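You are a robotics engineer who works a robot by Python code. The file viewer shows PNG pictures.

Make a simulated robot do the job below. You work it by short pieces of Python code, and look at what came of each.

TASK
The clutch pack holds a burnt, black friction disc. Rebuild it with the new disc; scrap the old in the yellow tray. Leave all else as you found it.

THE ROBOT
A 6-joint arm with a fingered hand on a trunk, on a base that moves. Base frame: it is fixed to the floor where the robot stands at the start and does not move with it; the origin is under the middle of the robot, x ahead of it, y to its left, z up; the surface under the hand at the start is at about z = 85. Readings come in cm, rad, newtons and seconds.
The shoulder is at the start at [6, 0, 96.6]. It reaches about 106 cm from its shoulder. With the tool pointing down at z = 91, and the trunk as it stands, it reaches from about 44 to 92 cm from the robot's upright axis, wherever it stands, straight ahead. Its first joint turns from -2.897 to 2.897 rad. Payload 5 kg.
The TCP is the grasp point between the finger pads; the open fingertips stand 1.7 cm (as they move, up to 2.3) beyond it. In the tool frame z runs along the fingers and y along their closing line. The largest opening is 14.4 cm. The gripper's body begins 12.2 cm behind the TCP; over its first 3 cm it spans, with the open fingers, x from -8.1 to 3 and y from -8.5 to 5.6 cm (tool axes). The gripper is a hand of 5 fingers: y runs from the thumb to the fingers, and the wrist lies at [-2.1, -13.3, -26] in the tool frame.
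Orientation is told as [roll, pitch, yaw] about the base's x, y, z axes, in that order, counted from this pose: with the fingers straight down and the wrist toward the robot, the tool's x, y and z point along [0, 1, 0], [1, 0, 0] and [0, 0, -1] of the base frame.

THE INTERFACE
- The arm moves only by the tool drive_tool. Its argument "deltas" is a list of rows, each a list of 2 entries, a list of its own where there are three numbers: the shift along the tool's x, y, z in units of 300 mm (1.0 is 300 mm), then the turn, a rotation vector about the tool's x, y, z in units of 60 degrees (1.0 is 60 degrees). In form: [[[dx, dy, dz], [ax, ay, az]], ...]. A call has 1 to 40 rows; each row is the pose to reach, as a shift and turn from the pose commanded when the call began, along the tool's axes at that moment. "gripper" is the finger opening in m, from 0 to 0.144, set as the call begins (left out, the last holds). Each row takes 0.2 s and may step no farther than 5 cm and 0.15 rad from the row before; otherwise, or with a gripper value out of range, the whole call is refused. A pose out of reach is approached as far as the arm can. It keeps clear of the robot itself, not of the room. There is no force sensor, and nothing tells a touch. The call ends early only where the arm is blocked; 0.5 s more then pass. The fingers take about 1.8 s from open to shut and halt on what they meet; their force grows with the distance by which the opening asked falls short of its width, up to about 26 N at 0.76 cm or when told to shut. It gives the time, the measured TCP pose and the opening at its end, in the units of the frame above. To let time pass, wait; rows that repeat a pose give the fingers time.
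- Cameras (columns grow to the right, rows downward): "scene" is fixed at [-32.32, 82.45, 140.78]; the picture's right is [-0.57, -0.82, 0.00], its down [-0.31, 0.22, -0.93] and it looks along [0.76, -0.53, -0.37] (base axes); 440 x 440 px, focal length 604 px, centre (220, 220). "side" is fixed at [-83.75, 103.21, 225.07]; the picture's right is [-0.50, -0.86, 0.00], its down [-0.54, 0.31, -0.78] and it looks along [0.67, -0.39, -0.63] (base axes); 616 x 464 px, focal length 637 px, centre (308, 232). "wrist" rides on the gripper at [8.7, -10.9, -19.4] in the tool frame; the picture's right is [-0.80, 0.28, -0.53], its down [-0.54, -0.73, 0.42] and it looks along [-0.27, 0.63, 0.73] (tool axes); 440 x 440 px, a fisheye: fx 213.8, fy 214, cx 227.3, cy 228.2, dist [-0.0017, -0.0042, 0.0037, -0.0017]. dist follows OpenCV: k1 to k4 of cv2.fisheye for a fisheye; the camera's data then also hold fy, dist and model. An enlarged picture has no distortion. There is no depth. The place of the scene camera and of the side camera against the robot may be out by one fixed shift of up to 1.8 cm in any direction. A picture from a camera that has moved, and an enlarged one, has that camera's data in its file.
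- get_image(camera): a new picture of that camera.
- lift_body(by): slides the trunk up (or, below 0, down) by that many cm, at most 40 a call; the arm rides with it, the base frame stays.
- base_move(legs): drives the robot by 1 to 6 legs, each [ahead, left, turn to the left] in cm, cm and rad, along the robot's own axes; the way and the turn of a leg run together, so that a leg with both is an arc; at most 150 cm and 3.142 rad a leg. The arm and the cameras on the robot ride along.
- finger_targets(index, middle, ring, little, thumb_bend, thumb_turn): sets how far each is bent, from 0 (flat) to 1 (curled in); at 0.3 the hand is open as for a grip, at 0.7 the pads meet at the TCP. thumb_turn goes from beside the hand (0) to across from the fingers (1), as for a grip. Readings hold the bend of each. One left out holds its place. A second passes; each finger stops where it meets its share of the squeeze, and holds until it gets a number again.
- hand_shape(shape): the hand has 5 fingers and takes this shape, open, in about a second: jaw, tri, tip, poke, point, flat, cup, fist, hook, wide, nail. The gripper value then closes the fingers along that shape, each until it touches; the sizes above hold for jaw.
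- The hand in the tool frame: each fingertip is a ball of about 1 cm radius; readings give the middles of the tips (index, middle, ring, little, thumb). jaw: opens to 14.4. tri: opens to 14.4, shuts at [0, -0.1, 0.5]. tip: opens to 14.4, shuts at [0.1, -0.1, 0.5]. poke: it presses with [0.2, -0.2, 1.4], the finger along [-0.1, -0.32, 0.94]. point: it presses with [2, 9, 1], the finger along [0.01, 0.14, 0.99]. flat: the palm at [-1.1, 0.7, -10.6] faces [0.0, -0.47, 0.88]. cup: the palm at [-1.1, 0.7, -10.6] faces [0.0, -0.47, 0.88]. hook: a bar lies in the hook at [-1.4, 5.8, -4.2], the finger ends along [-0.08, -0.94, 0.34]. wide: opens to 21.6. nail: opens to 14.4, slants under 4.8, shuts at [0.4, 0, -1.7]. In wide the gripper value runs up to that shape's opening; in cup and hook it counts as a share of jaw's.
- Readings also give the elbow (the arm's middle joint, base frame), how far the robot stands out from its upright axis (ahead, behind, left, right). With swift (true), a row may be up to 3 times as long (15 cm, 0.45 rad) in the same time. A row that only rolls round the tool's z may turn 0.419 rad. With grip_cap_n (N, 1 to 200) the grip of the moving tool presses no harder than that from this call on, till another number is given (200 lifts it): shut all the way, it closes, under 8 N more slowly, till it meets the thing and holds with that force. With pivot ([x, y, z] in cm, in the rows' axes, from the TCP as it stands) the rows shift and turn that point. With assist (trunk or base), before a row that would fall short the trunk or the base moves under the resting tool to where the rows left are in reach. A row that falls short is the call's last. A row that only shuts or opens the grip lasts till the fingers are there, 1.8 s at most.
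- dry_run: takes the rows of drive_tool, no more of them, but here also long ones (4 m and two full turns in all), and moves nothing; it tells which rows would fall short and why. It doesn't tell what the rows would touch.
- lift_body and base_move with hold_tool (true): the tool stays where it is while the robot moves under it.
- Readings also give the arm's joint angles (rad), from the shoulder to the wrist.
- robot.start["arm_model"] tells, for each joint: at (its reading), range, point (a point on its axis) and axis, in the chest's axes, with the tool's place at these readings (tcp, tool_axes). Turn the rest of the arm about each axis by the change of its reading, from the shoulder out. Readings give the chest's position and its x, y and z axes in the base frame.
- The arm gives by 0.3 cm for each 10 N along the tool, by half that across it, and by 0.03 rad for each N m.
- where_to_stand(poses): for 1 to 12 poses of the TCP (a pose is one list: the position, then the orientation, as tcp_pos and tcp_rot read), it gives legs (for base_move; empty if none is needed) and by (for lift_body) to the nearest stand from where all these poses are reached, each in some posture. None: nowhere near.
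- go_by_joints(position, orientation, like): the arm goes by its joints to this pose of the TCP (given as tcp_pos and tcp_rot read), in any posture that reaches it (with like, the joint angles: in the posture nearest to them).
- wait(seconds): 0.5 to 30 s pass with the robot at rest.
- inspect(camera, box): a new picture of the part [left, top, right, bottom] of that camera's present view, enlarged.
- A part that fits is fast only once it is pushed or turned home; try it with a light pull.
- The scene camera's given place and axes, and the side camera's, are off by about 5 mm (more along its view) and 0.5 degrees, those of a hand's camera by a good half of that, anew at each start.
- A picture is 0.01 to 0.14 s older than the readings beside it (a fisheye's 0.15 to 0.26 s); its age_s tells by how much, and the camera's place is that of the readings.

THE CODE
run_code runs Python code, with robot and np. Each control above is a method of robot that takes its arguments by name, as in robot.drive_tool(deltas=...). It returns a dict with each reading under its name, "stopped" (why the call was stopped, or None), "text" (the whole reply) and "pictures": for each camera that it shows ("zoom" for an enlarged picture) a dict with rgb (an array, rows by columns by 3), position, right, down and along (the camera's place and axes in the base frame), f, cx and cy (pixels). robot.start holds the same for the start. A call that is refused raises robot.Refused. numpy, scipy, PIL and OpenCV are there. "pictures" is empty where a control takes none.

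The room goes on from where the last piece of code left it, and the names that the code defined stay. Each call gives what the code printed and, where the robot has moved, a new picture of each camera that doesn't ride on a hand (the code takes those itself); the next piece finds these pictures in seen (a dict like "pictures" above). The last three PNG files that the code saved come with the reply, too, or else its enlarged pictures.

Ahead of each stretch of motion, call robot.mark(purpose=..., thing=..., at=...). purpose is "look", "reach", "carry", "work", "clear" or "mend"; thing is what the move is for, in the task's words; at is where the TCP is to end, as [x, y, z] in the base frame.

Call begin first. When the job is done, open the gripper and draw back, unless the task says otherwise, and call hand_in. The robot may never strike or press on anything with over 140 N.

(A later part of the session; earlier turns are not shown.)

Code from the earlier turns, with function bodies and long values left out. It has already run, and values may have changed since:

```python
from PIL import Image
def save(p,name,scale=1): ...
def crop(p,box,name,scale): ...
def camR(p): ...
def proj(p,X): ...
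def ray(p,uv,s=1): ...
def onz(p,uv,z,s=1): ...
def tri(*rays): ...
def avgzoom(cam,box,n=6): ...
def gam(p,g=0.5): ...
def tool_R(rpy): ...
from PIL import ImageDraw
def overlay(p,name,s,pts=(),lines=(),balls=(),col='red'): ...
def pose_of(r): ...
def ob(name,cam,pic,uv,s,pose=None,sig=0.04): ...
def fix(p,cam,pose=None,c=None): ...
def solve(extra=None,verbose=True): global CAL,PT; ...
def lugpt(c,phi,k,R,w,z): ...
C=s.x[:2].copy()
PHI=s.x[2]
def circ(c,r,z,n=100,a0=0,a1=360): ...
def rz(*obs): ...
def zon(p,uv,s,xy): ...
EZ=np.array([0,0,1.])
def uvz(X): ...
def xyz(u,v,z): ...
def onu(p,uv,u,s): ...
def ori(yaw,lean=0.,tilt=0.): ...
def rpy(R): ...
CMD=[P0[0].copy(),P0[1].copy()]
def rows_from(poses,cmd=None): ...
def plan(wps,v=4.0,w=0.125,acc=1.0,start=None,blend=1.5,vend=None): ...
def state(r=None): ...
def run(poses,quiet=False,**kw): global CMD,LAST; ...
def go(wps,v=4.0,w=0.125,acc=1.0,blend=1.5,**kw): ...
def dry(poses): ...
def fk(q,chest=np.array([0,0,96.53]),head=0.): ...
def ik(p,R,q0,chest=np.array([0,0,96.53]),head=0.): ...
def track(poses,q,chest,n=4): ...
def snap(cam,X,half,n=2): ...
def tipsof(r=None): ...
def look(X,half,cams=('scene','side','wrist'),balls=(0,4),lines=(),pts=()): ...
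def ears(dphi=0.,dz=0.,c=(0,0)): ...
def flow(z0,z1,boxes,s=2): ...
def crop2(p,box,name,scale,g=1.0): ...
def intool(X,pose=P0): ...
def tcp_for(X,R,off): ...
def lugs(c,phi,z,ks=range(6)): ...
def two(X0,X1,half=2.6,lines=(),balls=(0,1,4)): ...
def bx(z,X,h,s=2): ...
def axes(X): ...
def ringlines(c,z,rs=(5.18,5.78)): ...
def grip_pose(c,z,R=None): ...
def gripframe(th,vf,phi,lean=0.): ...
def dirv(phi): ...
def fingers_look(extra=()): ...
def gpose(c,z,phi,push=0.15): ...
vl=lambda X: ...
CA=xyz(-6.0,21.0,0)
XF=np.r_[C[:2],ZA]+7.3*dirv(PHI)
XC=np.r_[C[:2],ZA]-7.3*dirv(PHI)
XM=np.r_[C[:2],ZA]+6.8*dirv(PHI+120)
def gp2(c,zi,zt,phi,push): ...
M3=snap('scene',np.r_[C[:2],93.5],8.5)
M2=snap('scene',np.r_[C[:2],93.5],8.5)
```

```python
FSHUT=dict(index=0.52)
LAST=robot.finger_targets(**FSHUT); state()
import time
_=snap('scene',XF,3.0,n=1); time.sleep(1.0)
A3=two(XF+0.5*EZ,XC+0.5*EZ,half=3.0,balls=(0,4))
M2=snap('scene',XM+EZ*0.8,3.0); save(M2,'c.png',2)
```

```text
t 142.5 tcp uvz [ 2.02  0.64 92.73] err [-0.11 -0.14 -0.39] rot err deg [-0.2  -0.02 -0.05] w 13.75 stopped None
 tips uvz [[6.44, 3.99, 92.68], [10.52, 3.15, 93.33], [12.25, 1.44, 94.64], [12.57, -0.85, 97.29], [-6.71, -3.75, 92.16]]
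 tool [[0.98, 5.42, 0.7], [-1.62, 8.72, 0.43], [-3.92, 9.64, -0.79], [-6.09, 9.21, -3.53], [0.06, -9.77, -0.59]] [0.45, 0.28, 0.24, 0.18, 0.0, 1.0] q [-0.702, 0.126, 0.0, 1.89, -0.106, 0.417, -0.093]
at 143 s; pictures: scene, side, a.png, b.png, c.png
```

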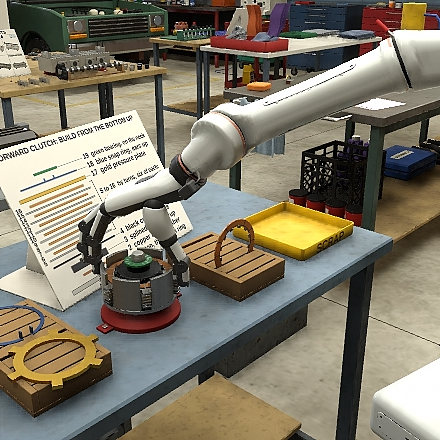

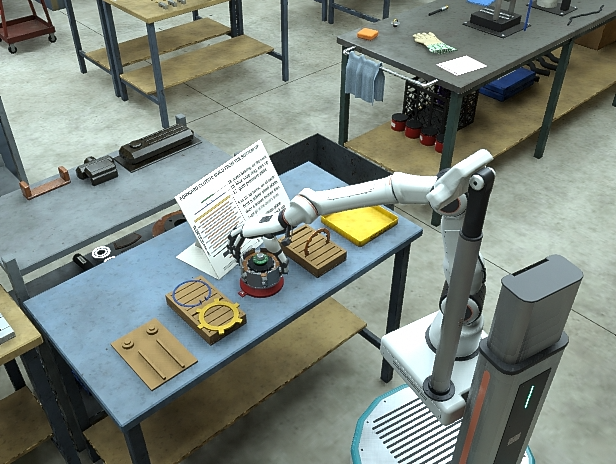

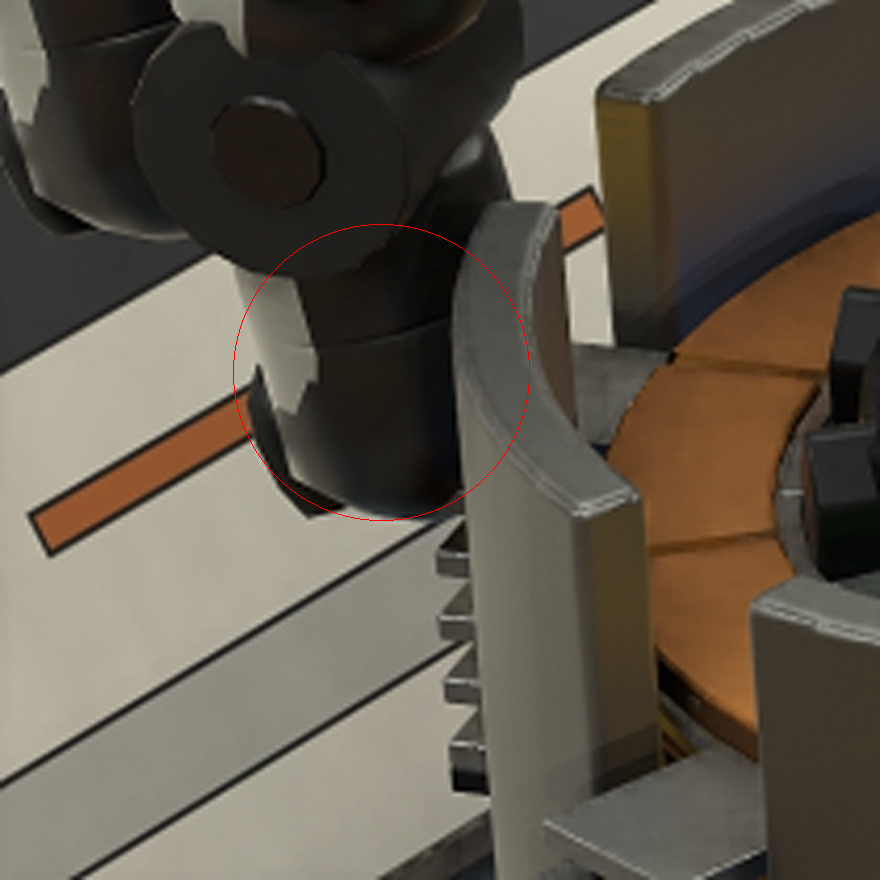

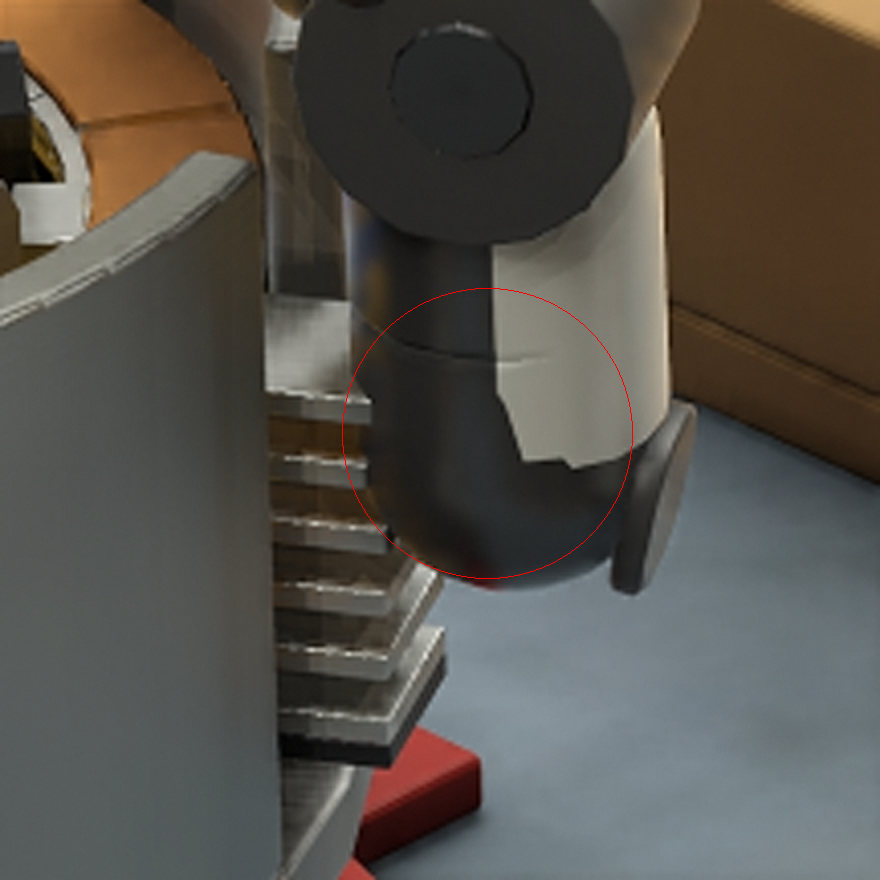

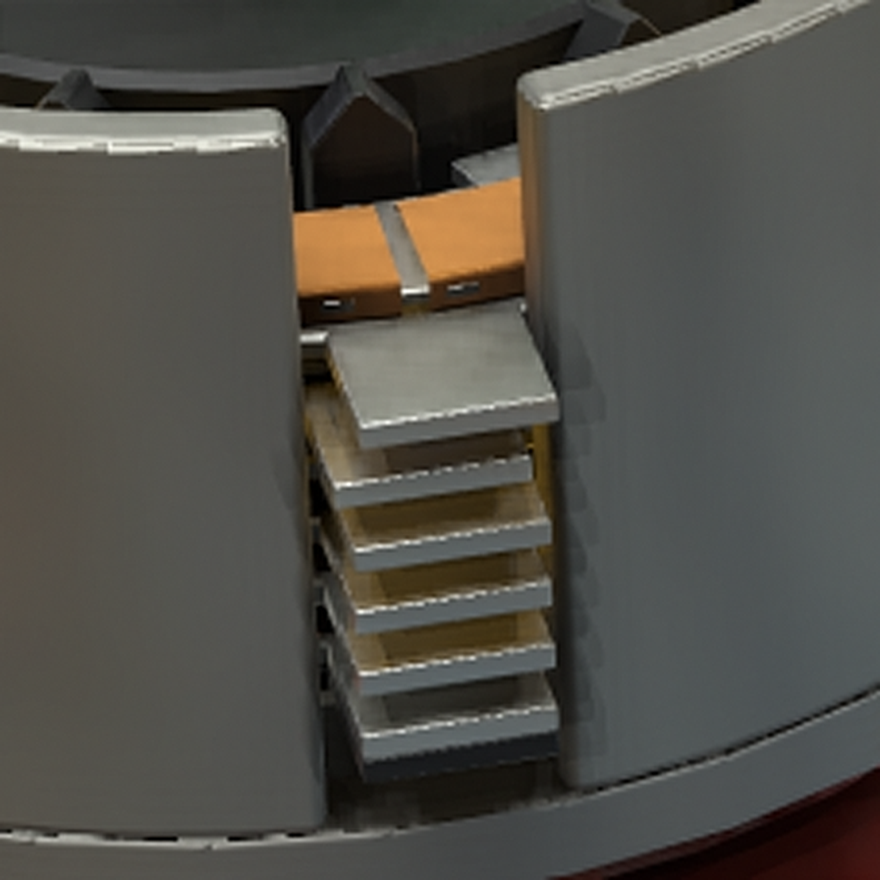

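```python
robot.mark(purpose='carry',thing='top steel plate with its friction disc',at=[float(x) for x in gpose(CA,89.6,86,0.4)[0]])
go([gp2(C,92.9,92.36,PHI,0.42),gp2(C,93.72,93.18,PHI,0.45)],v=0.5,acc=0.3,blend=0.05)
A4=two(XF+2*EZ,XC+2*EZ,half=3.0,balls=(0,4))
M3=snap('scene',np.r_[C[:2],93.5],8.5); save(M3,'c.png',2)
```

```text
t 143.8 tcp uvz [ 2.2   0.53 93.74] err [-0.16  0.04 -0.09] rot err deg [-0.04 -0.33 -0.22] w 12.85 stopped None
 tips uvz [[5.77, 3.26, 93.53], [10.69, 3.07, 94.29], [12.44, 1.37, 95.59], [12.78, -0.91, 98.25], [-6.59, -3.98, 93.26]]
 tool [[0.79, 4.37, 0.71], [-1.62, 8.72, 0.43], [-3.92, 9.64, -0.79], [-6.09, 9.21, -3.53], [0.0, -9.87, -0.64]] [0.5, 0.28, 0.24, 0.18, 0.0, 0.97] q [-0.7, 0.119, 0.0, 1.871, -0.11, 0.452, -0.108]
at 144 s; pictures: scene, side, a.png, b.png, c.png
```

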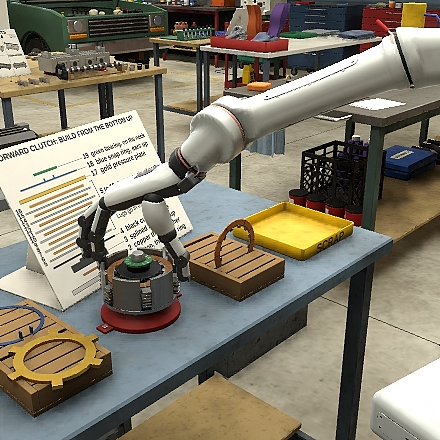

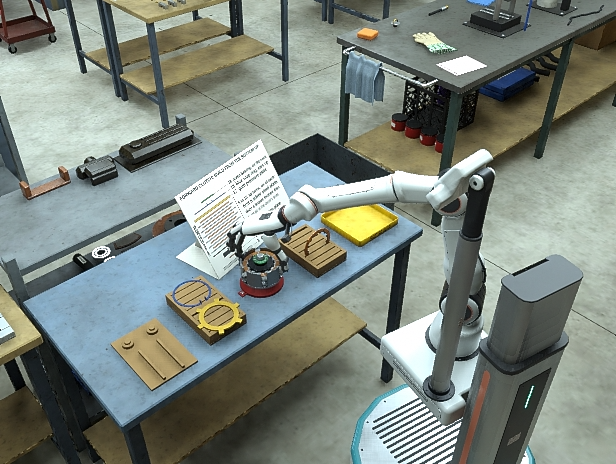

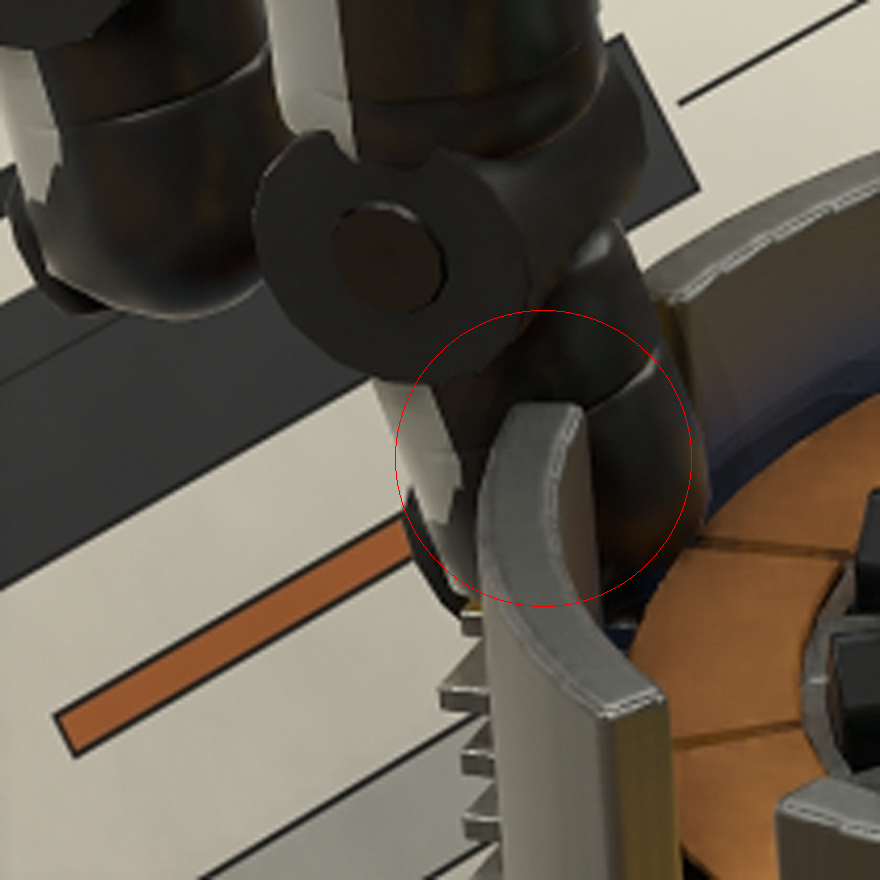

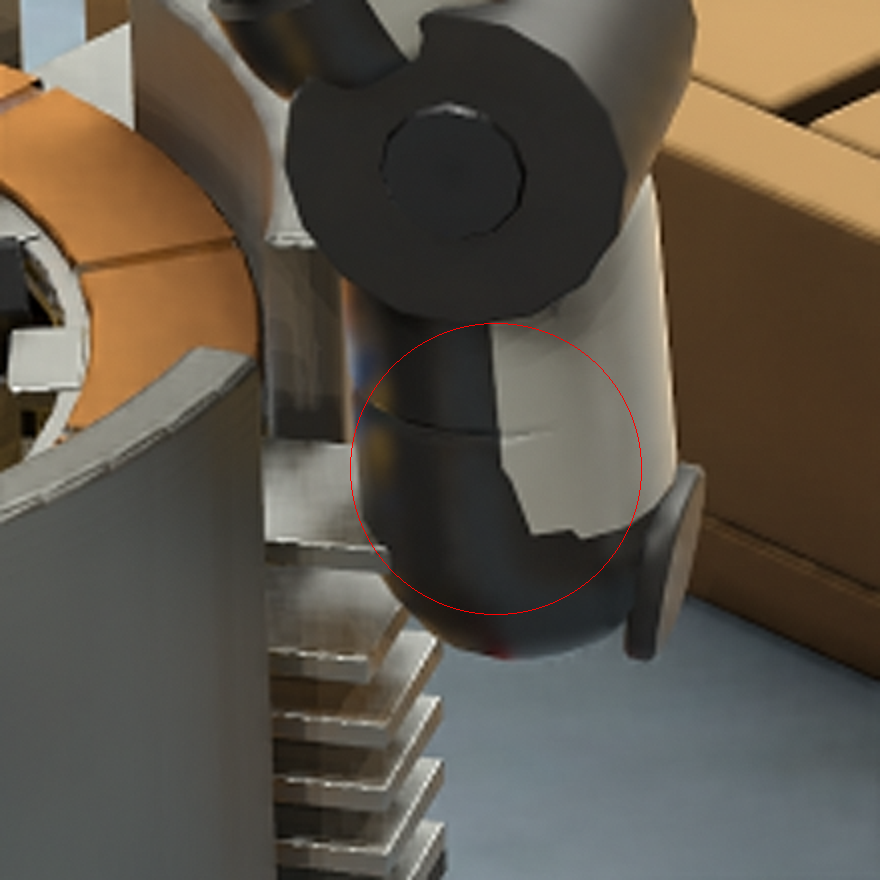

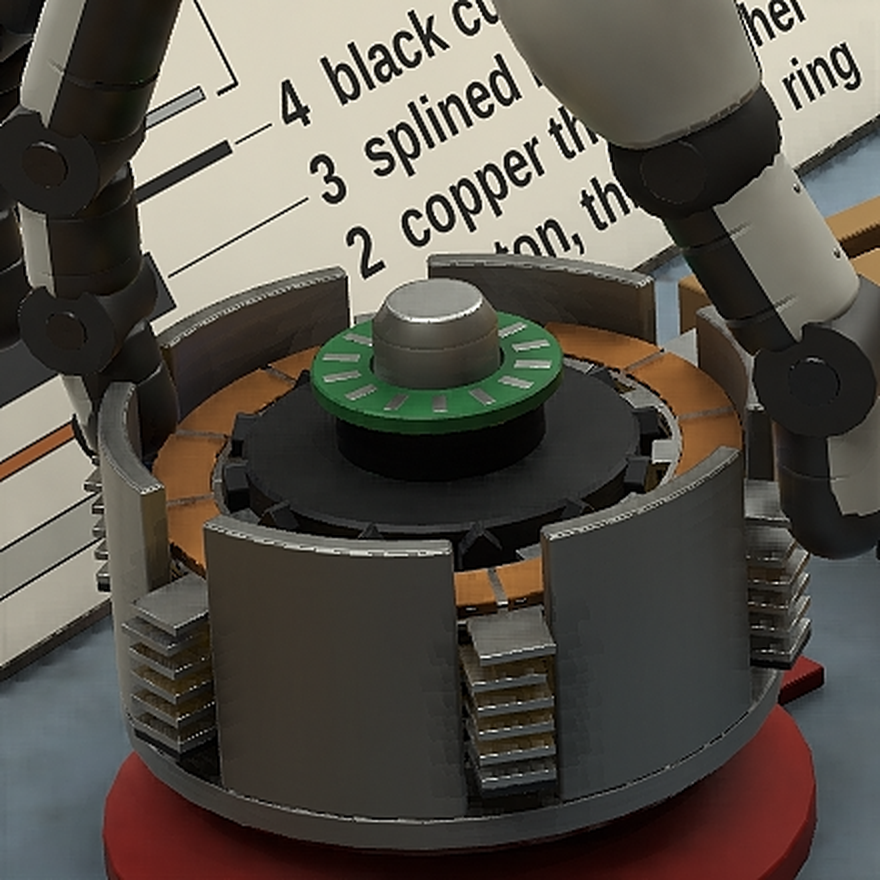

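```python
robot.mark(purpose='mend',thing='top steel plate with its friction disc',at=[float(x) for x in gp2(C,92.1,91.97,PHI,0.35)[0]])
LAST=robot.finger_targets(index=0.37)
go([gp2(C,93.4,93.0,PHI,0.0),gp2(C,92.08,91.95,PHI,0.0),gp2(C,92.08,91.95,PHI,0.3)],v=0.6,acc=0.4,blend=0.05)
A3=two(XF+0.5*EZ,XC+0.5*EZ,half=3.0,balls=(0,4))
M2=snap('scene',np.r_[C[:2],93.5],8.5); save(M2,'c.png',2)
```

```text
t 146.0 tcp uvz [ 1.96  0.55 92.21] err [-0.04 -0.05 -0.05] rot err deg [ 0.15 -0.14 -0.18] w 15.32 stopped None
 tips uvz [[7.73, 4.4, 92.17], [10.46, 3.09, 92.55], [12.23, 1.41, 93.84], [12.63, -0.82, 96.54], [-6.92, -4.05, 92.0]]
 tool [[0.79, 6.86, 0.65], [-1.62, 8.72, 0.43], [-3.92, 9.64, -0.79], [-6.09, 9.21, -3.53], [-0.03, -9.98, -0.67]] [0.37, 0.28, 0.24, 0.18, 0.0, 0.97] q [-0.705, 0.14, 0.0, 1.873, -0.136, 0.454, -0.086]
at 146 s; pictures: scene, side, a.png, b.png, c.png
```

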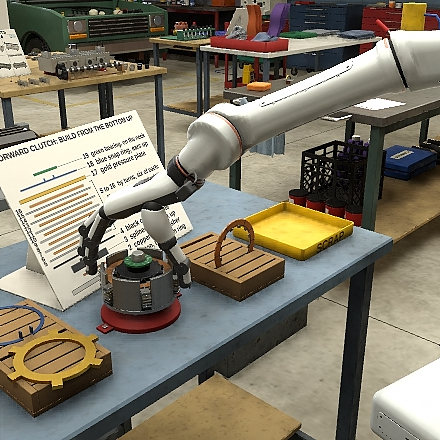

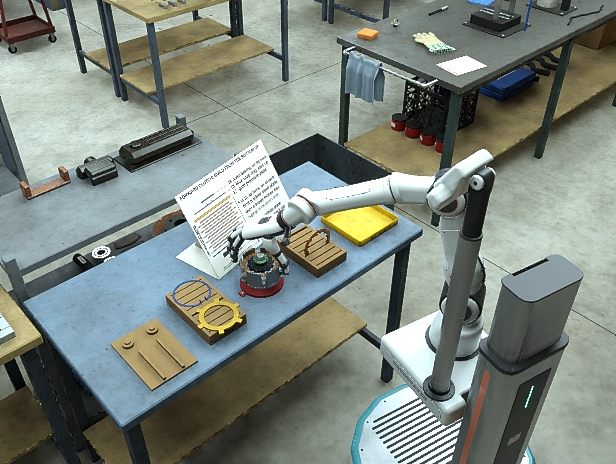

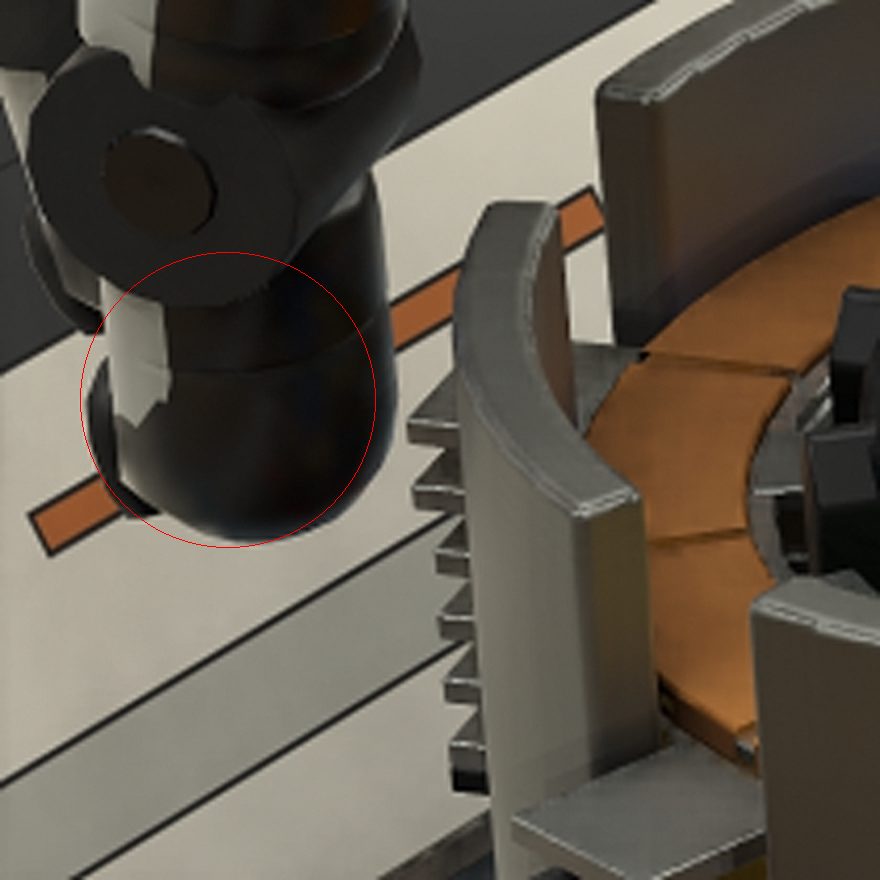

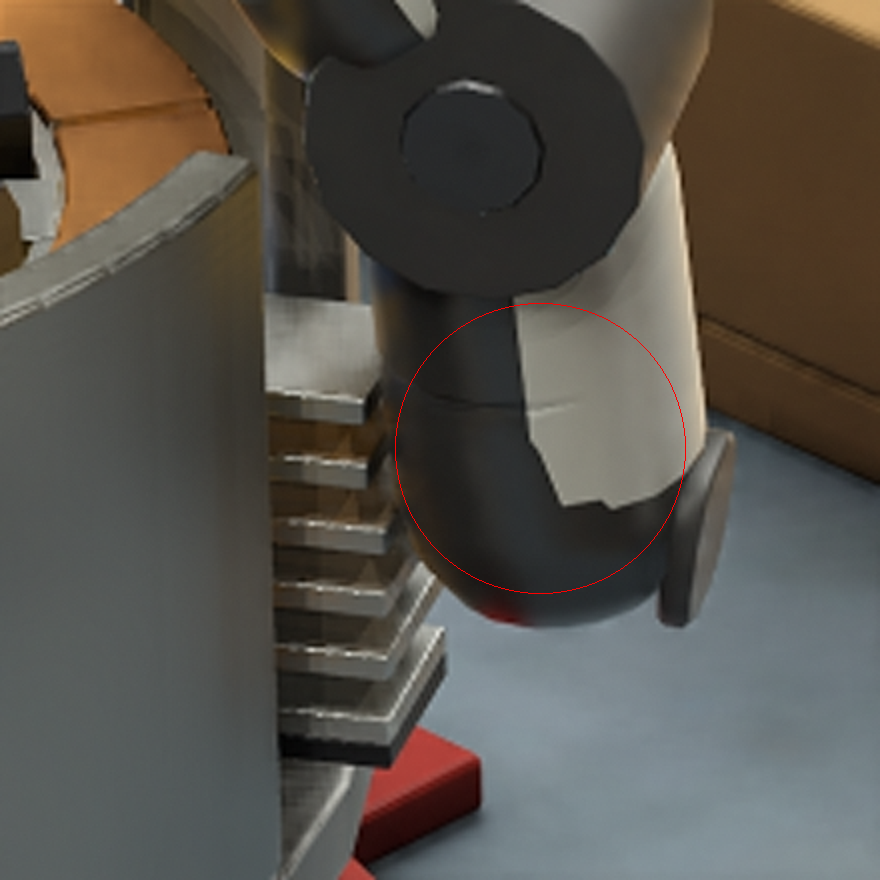

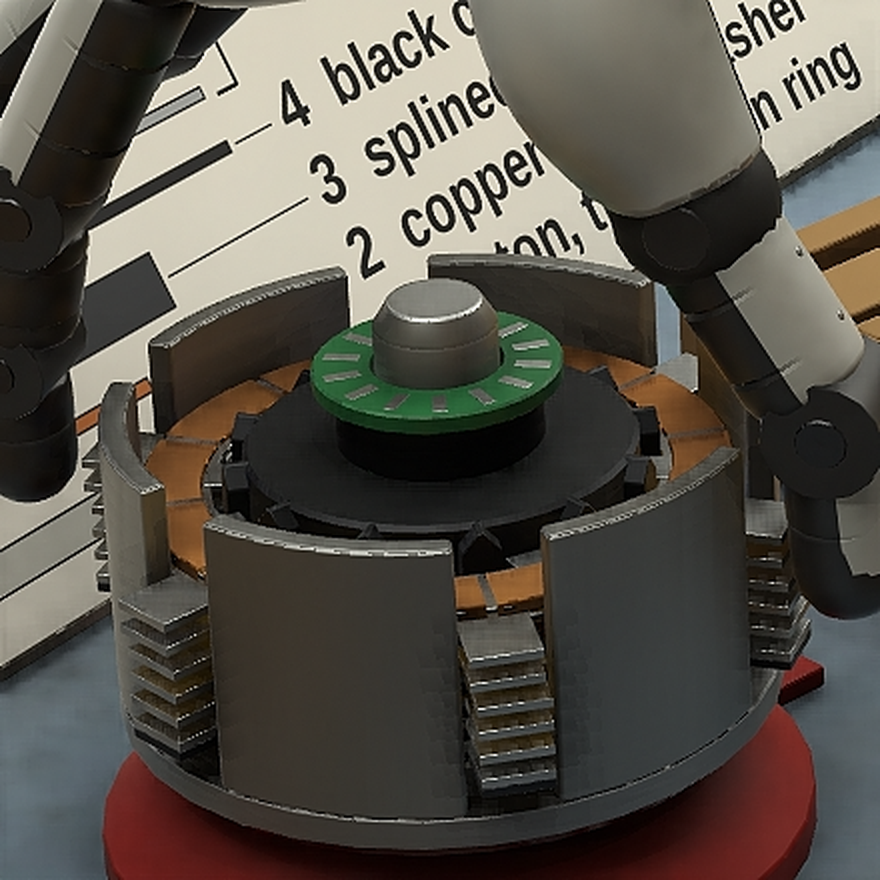

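```python
import linecache
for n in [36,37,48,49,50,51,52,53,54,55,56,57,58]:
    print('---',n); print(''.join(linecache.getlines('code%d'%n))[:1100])
def first(x):
    return x if isinstance(x,dict) else x[0]
names=['G1','G2','zr','zq','zw','zb_top','F0','zt0','G3','z3']
ims=[]
for nm in names:
    x=globals()[nm]
    try:
        xs=[x] if isinstance(x,dict) else list(x)
        for j,y in enumerate(xs):
            if isinstance(y,dict) and 'rgb' in y and y.get('cam')=='scene':
                im=Image.fromarray(y['rgb']).resize((440,440)); ImageDraw.Draw(im).text((5,5),nm+str(j),fill='red'); ims.append(im)
    except Exception as e: print(nm,e)
print(len(ims))
Mo=Image.new('RGB',(440*3,440*((len(ims)+2)//3)))
for j,im in enumerate(ims): Mo.paste(im,(440*(j%3),440*(j//3)))
Mo.save('a.png')
```

```text
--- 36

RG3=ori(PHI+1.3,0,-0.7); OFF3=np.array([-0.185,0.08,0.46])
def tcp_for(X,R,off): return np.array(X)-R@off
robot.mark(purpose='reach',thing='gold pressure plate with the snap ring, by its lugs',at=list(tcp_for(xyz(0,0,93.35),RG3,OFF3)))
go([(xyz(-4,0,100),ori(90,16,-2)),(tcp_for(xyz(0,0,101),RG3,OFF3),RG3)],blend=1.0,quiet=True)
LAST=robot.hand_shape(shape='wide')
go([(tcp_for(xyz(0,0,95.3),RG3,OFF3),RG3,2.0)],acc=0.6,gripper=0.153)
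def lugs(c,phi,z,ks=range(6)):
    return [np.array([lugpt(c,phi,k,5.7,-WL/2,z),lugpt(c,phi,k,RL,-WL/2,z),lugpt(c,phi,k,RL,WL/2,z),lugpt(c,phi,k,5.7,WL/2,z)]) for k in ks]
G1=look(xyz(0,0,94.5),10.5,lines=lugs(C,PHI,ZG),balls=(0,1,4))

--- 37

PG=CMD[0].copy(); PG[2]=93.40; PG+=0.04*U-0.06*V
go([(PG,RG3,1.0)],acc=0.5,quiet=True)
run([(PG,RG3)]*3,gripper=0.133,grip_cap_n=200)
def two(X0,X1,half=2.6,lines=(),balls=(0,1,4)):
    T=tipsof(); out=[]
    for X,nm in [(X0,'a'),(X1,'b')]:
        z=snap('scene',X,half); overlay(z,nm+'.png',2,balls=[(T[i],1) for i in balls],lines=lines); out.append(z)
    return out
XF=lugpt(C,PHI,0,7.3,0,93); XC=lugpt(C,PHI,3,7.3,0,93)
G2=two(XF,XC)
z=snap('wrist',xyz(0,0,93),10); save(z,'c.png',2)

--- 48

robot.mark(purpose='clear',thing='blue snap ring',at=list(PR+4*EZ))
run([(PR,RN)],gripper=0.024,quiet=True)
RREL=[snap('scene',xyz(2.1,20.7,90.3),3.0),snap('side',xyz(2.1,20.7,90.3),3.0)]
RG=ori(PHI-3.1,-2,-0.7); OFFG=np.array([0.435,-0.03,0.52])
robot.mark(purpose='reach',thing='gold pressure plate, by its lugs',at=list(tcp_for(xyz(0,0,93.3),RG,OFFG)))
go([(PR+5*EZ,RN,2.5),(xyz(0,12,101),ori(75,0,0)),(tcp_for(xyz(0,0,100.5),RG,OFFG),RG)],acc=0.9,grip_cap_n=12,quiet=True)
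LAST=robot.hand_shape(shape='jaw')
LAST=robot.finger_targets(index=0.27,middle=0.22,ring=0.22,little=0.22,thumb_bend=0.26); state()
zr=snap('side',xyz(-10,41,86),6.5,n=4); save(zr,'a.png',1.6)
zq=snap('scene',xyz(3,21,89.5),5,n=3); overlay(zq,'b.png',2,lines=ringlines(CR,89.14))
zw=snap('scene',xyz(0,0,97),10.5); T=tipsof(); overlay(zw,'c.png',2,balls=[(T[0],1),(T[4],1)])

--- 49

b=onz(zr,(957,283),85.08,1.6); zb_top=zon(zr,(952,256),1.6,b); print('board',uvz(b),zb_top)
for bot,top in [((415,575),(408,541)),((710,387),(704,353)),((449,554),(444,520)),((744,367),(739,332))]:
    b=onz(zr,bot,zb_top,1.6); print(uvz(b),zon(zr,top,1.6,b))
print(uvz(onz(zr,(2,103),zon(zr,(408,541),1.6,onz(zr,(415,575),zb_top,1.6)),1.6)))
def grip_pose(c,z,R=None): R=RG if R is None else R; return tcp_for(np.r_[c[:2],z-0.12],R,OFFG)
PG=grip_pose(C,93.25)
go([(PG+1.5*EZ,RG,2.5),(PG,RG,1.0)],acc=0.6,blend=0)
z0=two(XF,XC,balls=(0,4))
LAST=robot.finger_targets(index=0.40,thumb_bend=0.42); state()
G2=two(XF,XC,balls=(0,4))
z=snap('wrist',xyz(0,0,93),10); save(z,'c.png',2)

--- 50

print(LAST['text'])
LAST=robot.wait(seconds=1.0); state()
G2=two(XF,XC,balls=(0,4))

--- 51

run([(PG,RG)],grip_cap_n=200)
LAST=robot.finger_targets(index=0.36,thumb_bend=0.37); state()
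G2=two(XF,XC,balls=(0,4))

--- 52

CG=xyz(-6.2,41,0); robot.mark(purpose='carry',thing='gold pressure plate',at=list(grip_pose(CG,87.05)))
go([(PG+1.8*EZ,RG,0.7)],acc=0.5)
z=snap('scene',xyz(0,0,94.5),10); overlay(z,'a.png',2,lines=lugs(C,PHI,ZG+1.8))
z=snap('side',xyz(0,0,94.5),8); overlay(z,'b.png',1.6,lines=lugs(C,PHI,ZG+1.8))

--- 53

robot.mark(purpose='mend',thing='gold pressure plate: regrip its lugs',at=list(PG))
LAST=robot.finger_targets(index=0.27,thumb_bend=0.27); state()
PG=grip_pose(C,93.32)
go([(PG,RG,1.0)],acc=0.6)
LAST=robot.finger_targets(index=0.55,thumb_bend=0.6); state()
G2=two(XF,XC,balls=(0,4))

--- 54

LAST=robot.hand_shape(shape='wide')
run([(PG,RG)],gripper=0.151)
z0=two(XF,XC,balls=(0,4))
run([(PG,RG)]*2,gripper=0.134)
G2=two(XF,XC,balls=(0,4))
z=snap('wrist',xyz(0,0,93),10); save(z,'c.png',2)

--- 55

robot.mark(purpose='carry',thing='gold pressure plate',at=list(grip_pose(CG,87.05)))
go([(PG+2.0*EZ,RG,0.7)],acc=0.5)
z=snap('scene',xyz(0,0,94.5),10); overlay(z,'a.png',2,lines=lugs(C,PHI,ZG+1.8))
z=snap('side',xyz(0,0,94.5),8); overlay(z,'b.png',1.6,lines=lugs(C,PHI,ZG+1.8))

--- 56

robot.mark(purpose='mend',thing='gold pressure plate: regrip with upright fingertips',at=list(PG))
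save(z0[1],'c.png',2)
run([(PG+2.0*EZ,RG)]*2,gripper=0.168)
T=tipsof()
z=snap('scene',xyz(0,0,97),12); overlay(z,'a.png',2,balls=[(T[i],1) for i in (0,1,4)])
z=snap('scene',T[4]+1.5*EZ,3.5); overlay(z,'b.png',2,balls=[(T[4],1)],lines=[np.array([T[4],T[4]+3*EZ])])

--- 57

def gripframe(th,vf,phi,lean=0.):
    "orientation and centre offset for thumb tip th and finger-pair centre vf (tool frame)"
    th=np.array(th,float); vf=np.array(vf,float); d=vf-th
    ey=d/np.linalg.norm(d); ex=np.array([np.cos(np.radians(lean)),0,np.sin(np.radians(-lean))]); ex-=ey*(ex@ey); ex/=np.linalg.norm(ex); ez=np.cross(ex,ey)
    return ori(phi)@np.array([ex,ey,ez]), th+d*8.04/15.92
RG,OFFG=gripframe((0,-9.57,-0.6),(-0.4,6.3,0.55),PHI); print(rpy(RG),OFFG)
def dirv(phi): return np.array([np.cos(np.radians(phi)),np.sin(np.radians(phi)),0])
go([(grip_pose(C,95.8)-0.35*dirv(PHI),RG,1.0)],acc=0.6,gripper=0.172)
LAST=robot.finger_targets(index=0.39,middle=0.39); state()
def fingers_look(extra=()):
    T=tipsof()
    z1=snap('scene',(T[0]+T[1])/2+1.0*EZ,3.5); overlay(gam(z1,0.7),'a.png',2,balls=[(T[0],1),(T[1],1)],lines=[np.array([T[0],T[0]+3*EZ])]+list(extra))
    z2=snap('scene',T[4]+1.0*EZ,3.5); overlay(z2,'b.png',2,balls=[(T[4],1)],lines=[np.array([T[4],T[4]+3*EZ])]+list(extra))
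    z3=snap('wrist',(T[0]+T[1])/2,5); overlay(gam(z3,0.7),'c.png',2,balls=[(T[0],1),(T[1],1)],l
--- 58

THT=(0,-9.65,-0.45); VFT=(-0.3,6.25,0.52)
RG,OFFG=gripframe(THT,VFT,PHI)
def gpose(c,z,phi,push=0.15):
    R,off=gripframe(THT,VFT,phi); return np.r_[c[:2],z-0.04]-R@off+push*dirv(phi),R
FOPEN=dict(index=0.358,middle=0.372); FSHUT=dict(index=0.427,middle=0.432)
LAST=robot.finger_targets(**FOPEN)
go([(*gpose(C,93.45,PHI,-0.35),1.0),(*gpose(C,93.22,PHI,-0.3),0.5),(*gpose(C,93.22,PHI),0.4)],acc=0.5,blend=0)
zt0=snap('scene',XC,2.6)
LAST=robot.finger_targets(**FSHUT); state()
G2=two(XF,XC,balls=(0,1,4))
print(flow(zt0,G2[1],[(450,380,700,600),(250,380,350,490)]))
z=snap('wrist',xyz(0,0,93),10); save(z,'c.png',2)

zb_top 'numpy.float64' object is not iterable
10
at 146 s; pictures: a.png
```

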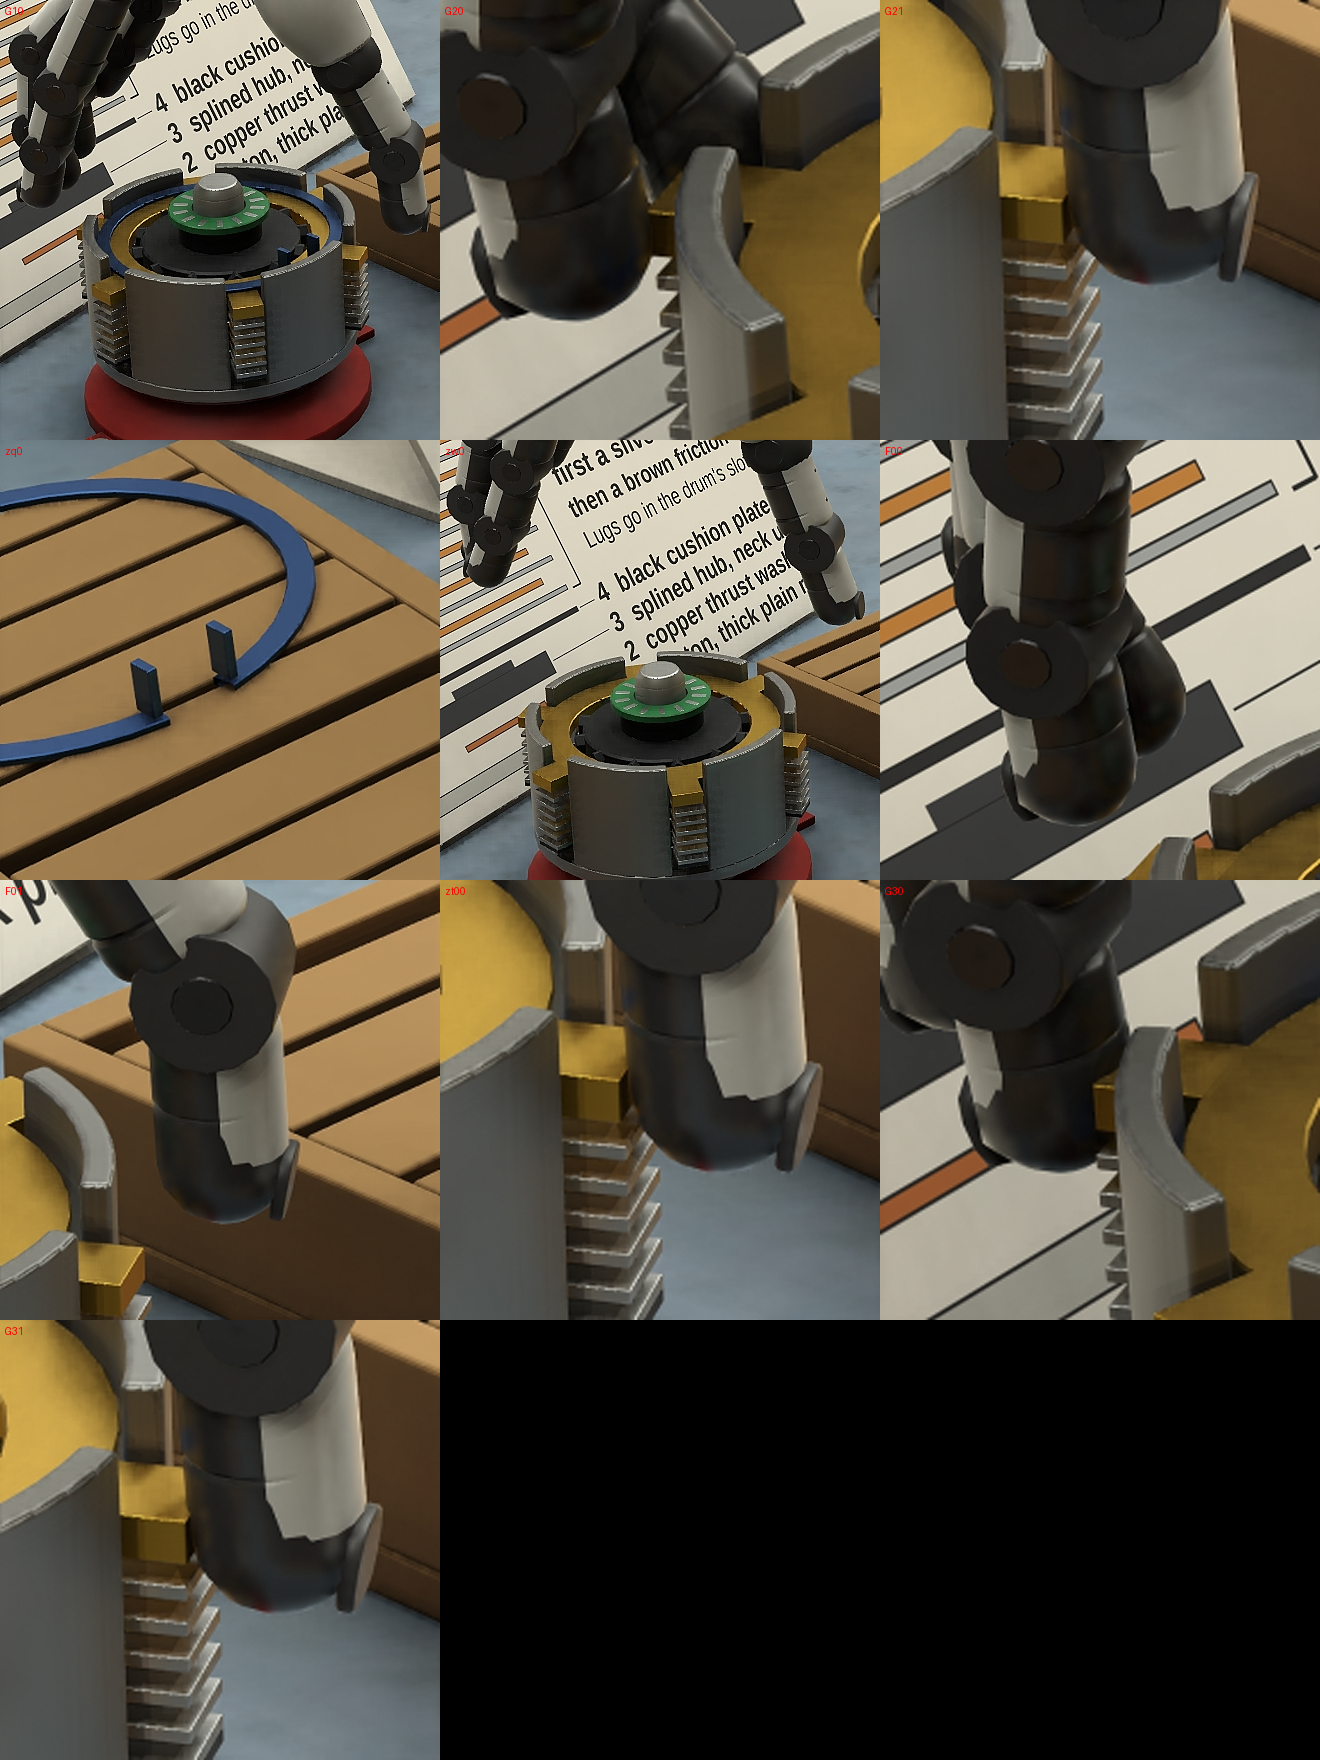

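```python
run([tuple(CMD)]*2,gripper=0.184)
T=tipsof()
z=snap('scene',T[4]+1.0*EZ,3.0); overlay(z,'b.png',2,balls=[(T[4],1)],lines=[np.array([T[4]-EZ,T[4]+3*EZ])])
z=snap('scene',xyz(0,0,96),13); overlay(z,'a.png',2,balls=[(T[i],1) for i in (0,1,4)])
```

```text
t 147.2 tcp uvz [ 1.98  0.55 92.2 ] err [-0.06 -0.06 -0.04] rot err deg [ 0.02 -0.01 -0.13] w 18.4 stopped None
 tips uvz [[10.49, 5.82, 94.03], [11.68, 3.76, 93.88], [12.75, 1.61, 94.51], [12.86, -0.71, 96.81], [-7.27, -4.25, 92.27]]
 tool [[0.81, 10.1, -0.92], [-1.56, 10.21, -0.76], [-3.96, 10.24, -1.39], [-6.08, 9.49, -3.77], [-0.06, -10.37, -1.02]] [0.23, 0.23, 0.21, 0.15, 0.0, 1.0] q [-0.705, 0.14, 0.0, 1.874, -0.136, 0.45, -0.084]
at 147 s; pictures: scene, side, b.png, a.png
```

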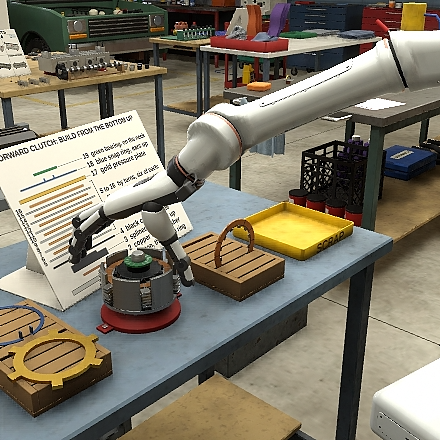

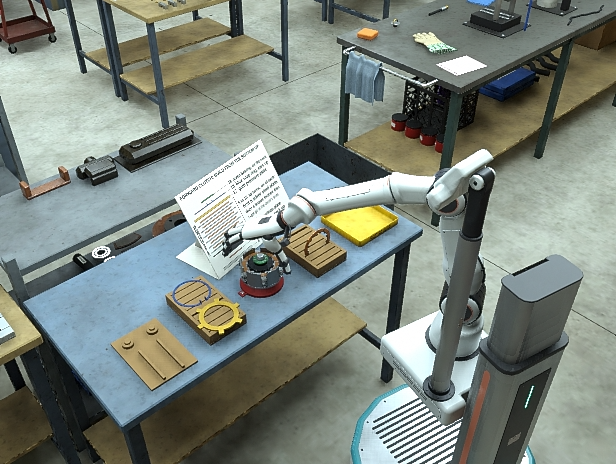

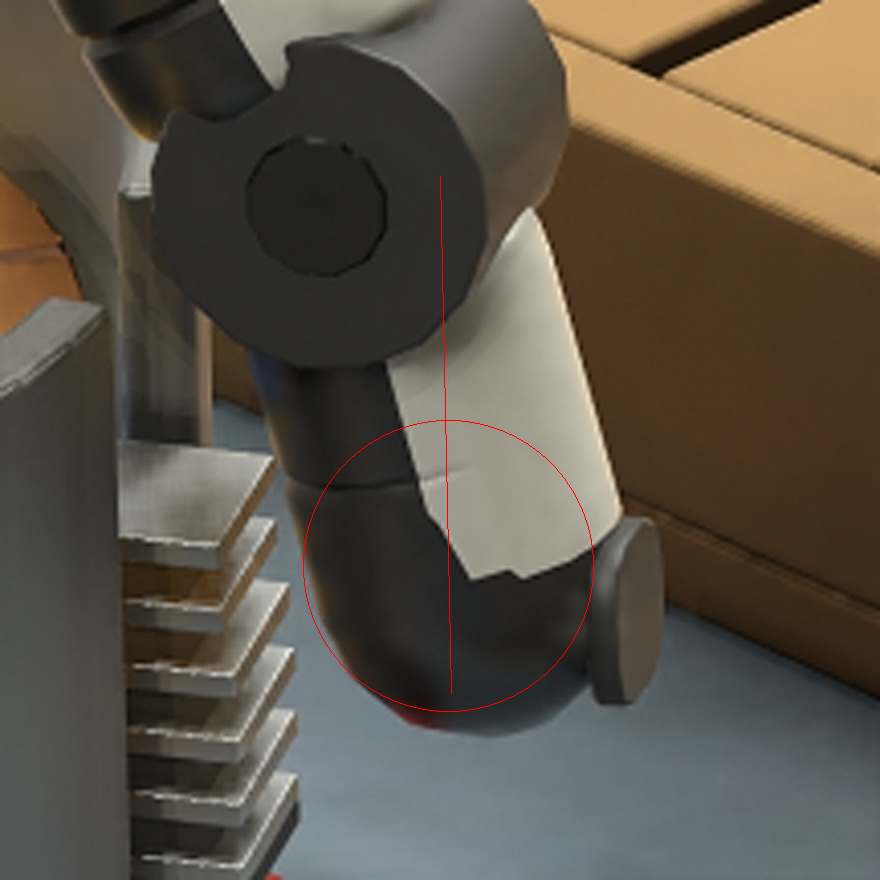

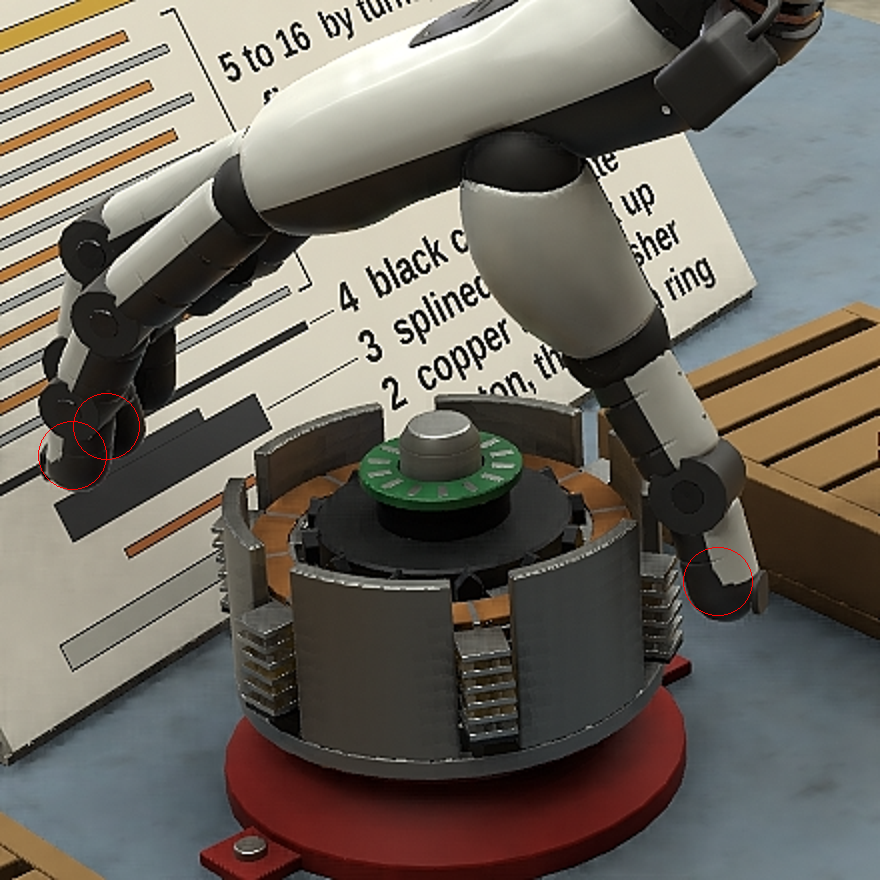

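```python
p0,R0=CMD[0].copy(),CMD[1].copy(); TS={}
for g,nm in [(0.172,'a'),(0.165,'b')]:
    run([(p0-((0.184-g)*55+0.15)*dirv(PHI),R0)]*2,gripper=g)
    T=tipsof(); z=snap('scene',T[4]+1.0*EZ,3.0); overlay(z,nm+'.png',2,balls=[(T[4],1)],lines=[np.array([T[4]-EZ,T[4]+3*EZ])]); TS[g]=(z,LAST)
```

```text
t 148.1 tcp uvz [ 1.08  0.04 92.37] err [ 0.14  0.05 -0.21] rot err deg [ 0.02 -0.01 -0.13] w 17.45 stopped None
 tips uvz [[8.96, 5.02, 93.61], [10.35, 3.0, 93.53], [11.45, 0.97, 94.14], [11.93, -1.39, 96.85], [-7.58, -4.44, 92.24]]
 tool [[0.85, 9.36, -0.39], [-1.59, 9.67, -0.28], [-3.89, 9.78, -0.89], [-6.21, 9.38, -3.65], [-0.04, -9.72, -0.76]] [0.26, 0.25, 0.24, 0.17, 0.0, 1.0] q [-0.703, 0.117, 0.0, 1.901, -0.133, 0.447, -0.087]
t 149.0 tcp uvz [ 0.82 -0.28 92.27] err [ 0.06  0.17 -0.11] rot err deg [ 0.02 -0.01 -0.13] w 16.55 stopped None
 tips uvz [[8.11, 4.39, 93.02], [9.44, 2.36, 93.22], [10.7, 0.34, 93.43], [11.2, -1.9, 96.25], [-6.72, -4.15, 91.58]]
 tool [[0.83, 8.64, 0.04], [-1.58, 8.92, -0.14], [-3.95, 9.14, -0.33], [-6.17, 8.83, -3.2], [-0.01, -8.51, -0.08]] [0.3, 0.28, 0.26, 0.23, 0.18, 0.98] q [-0.702, 0.106, 0.0, 1.913, -0.127, 0.445, -0.091]
at 149 s; pictures: scene, side, a.png, b.png
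```

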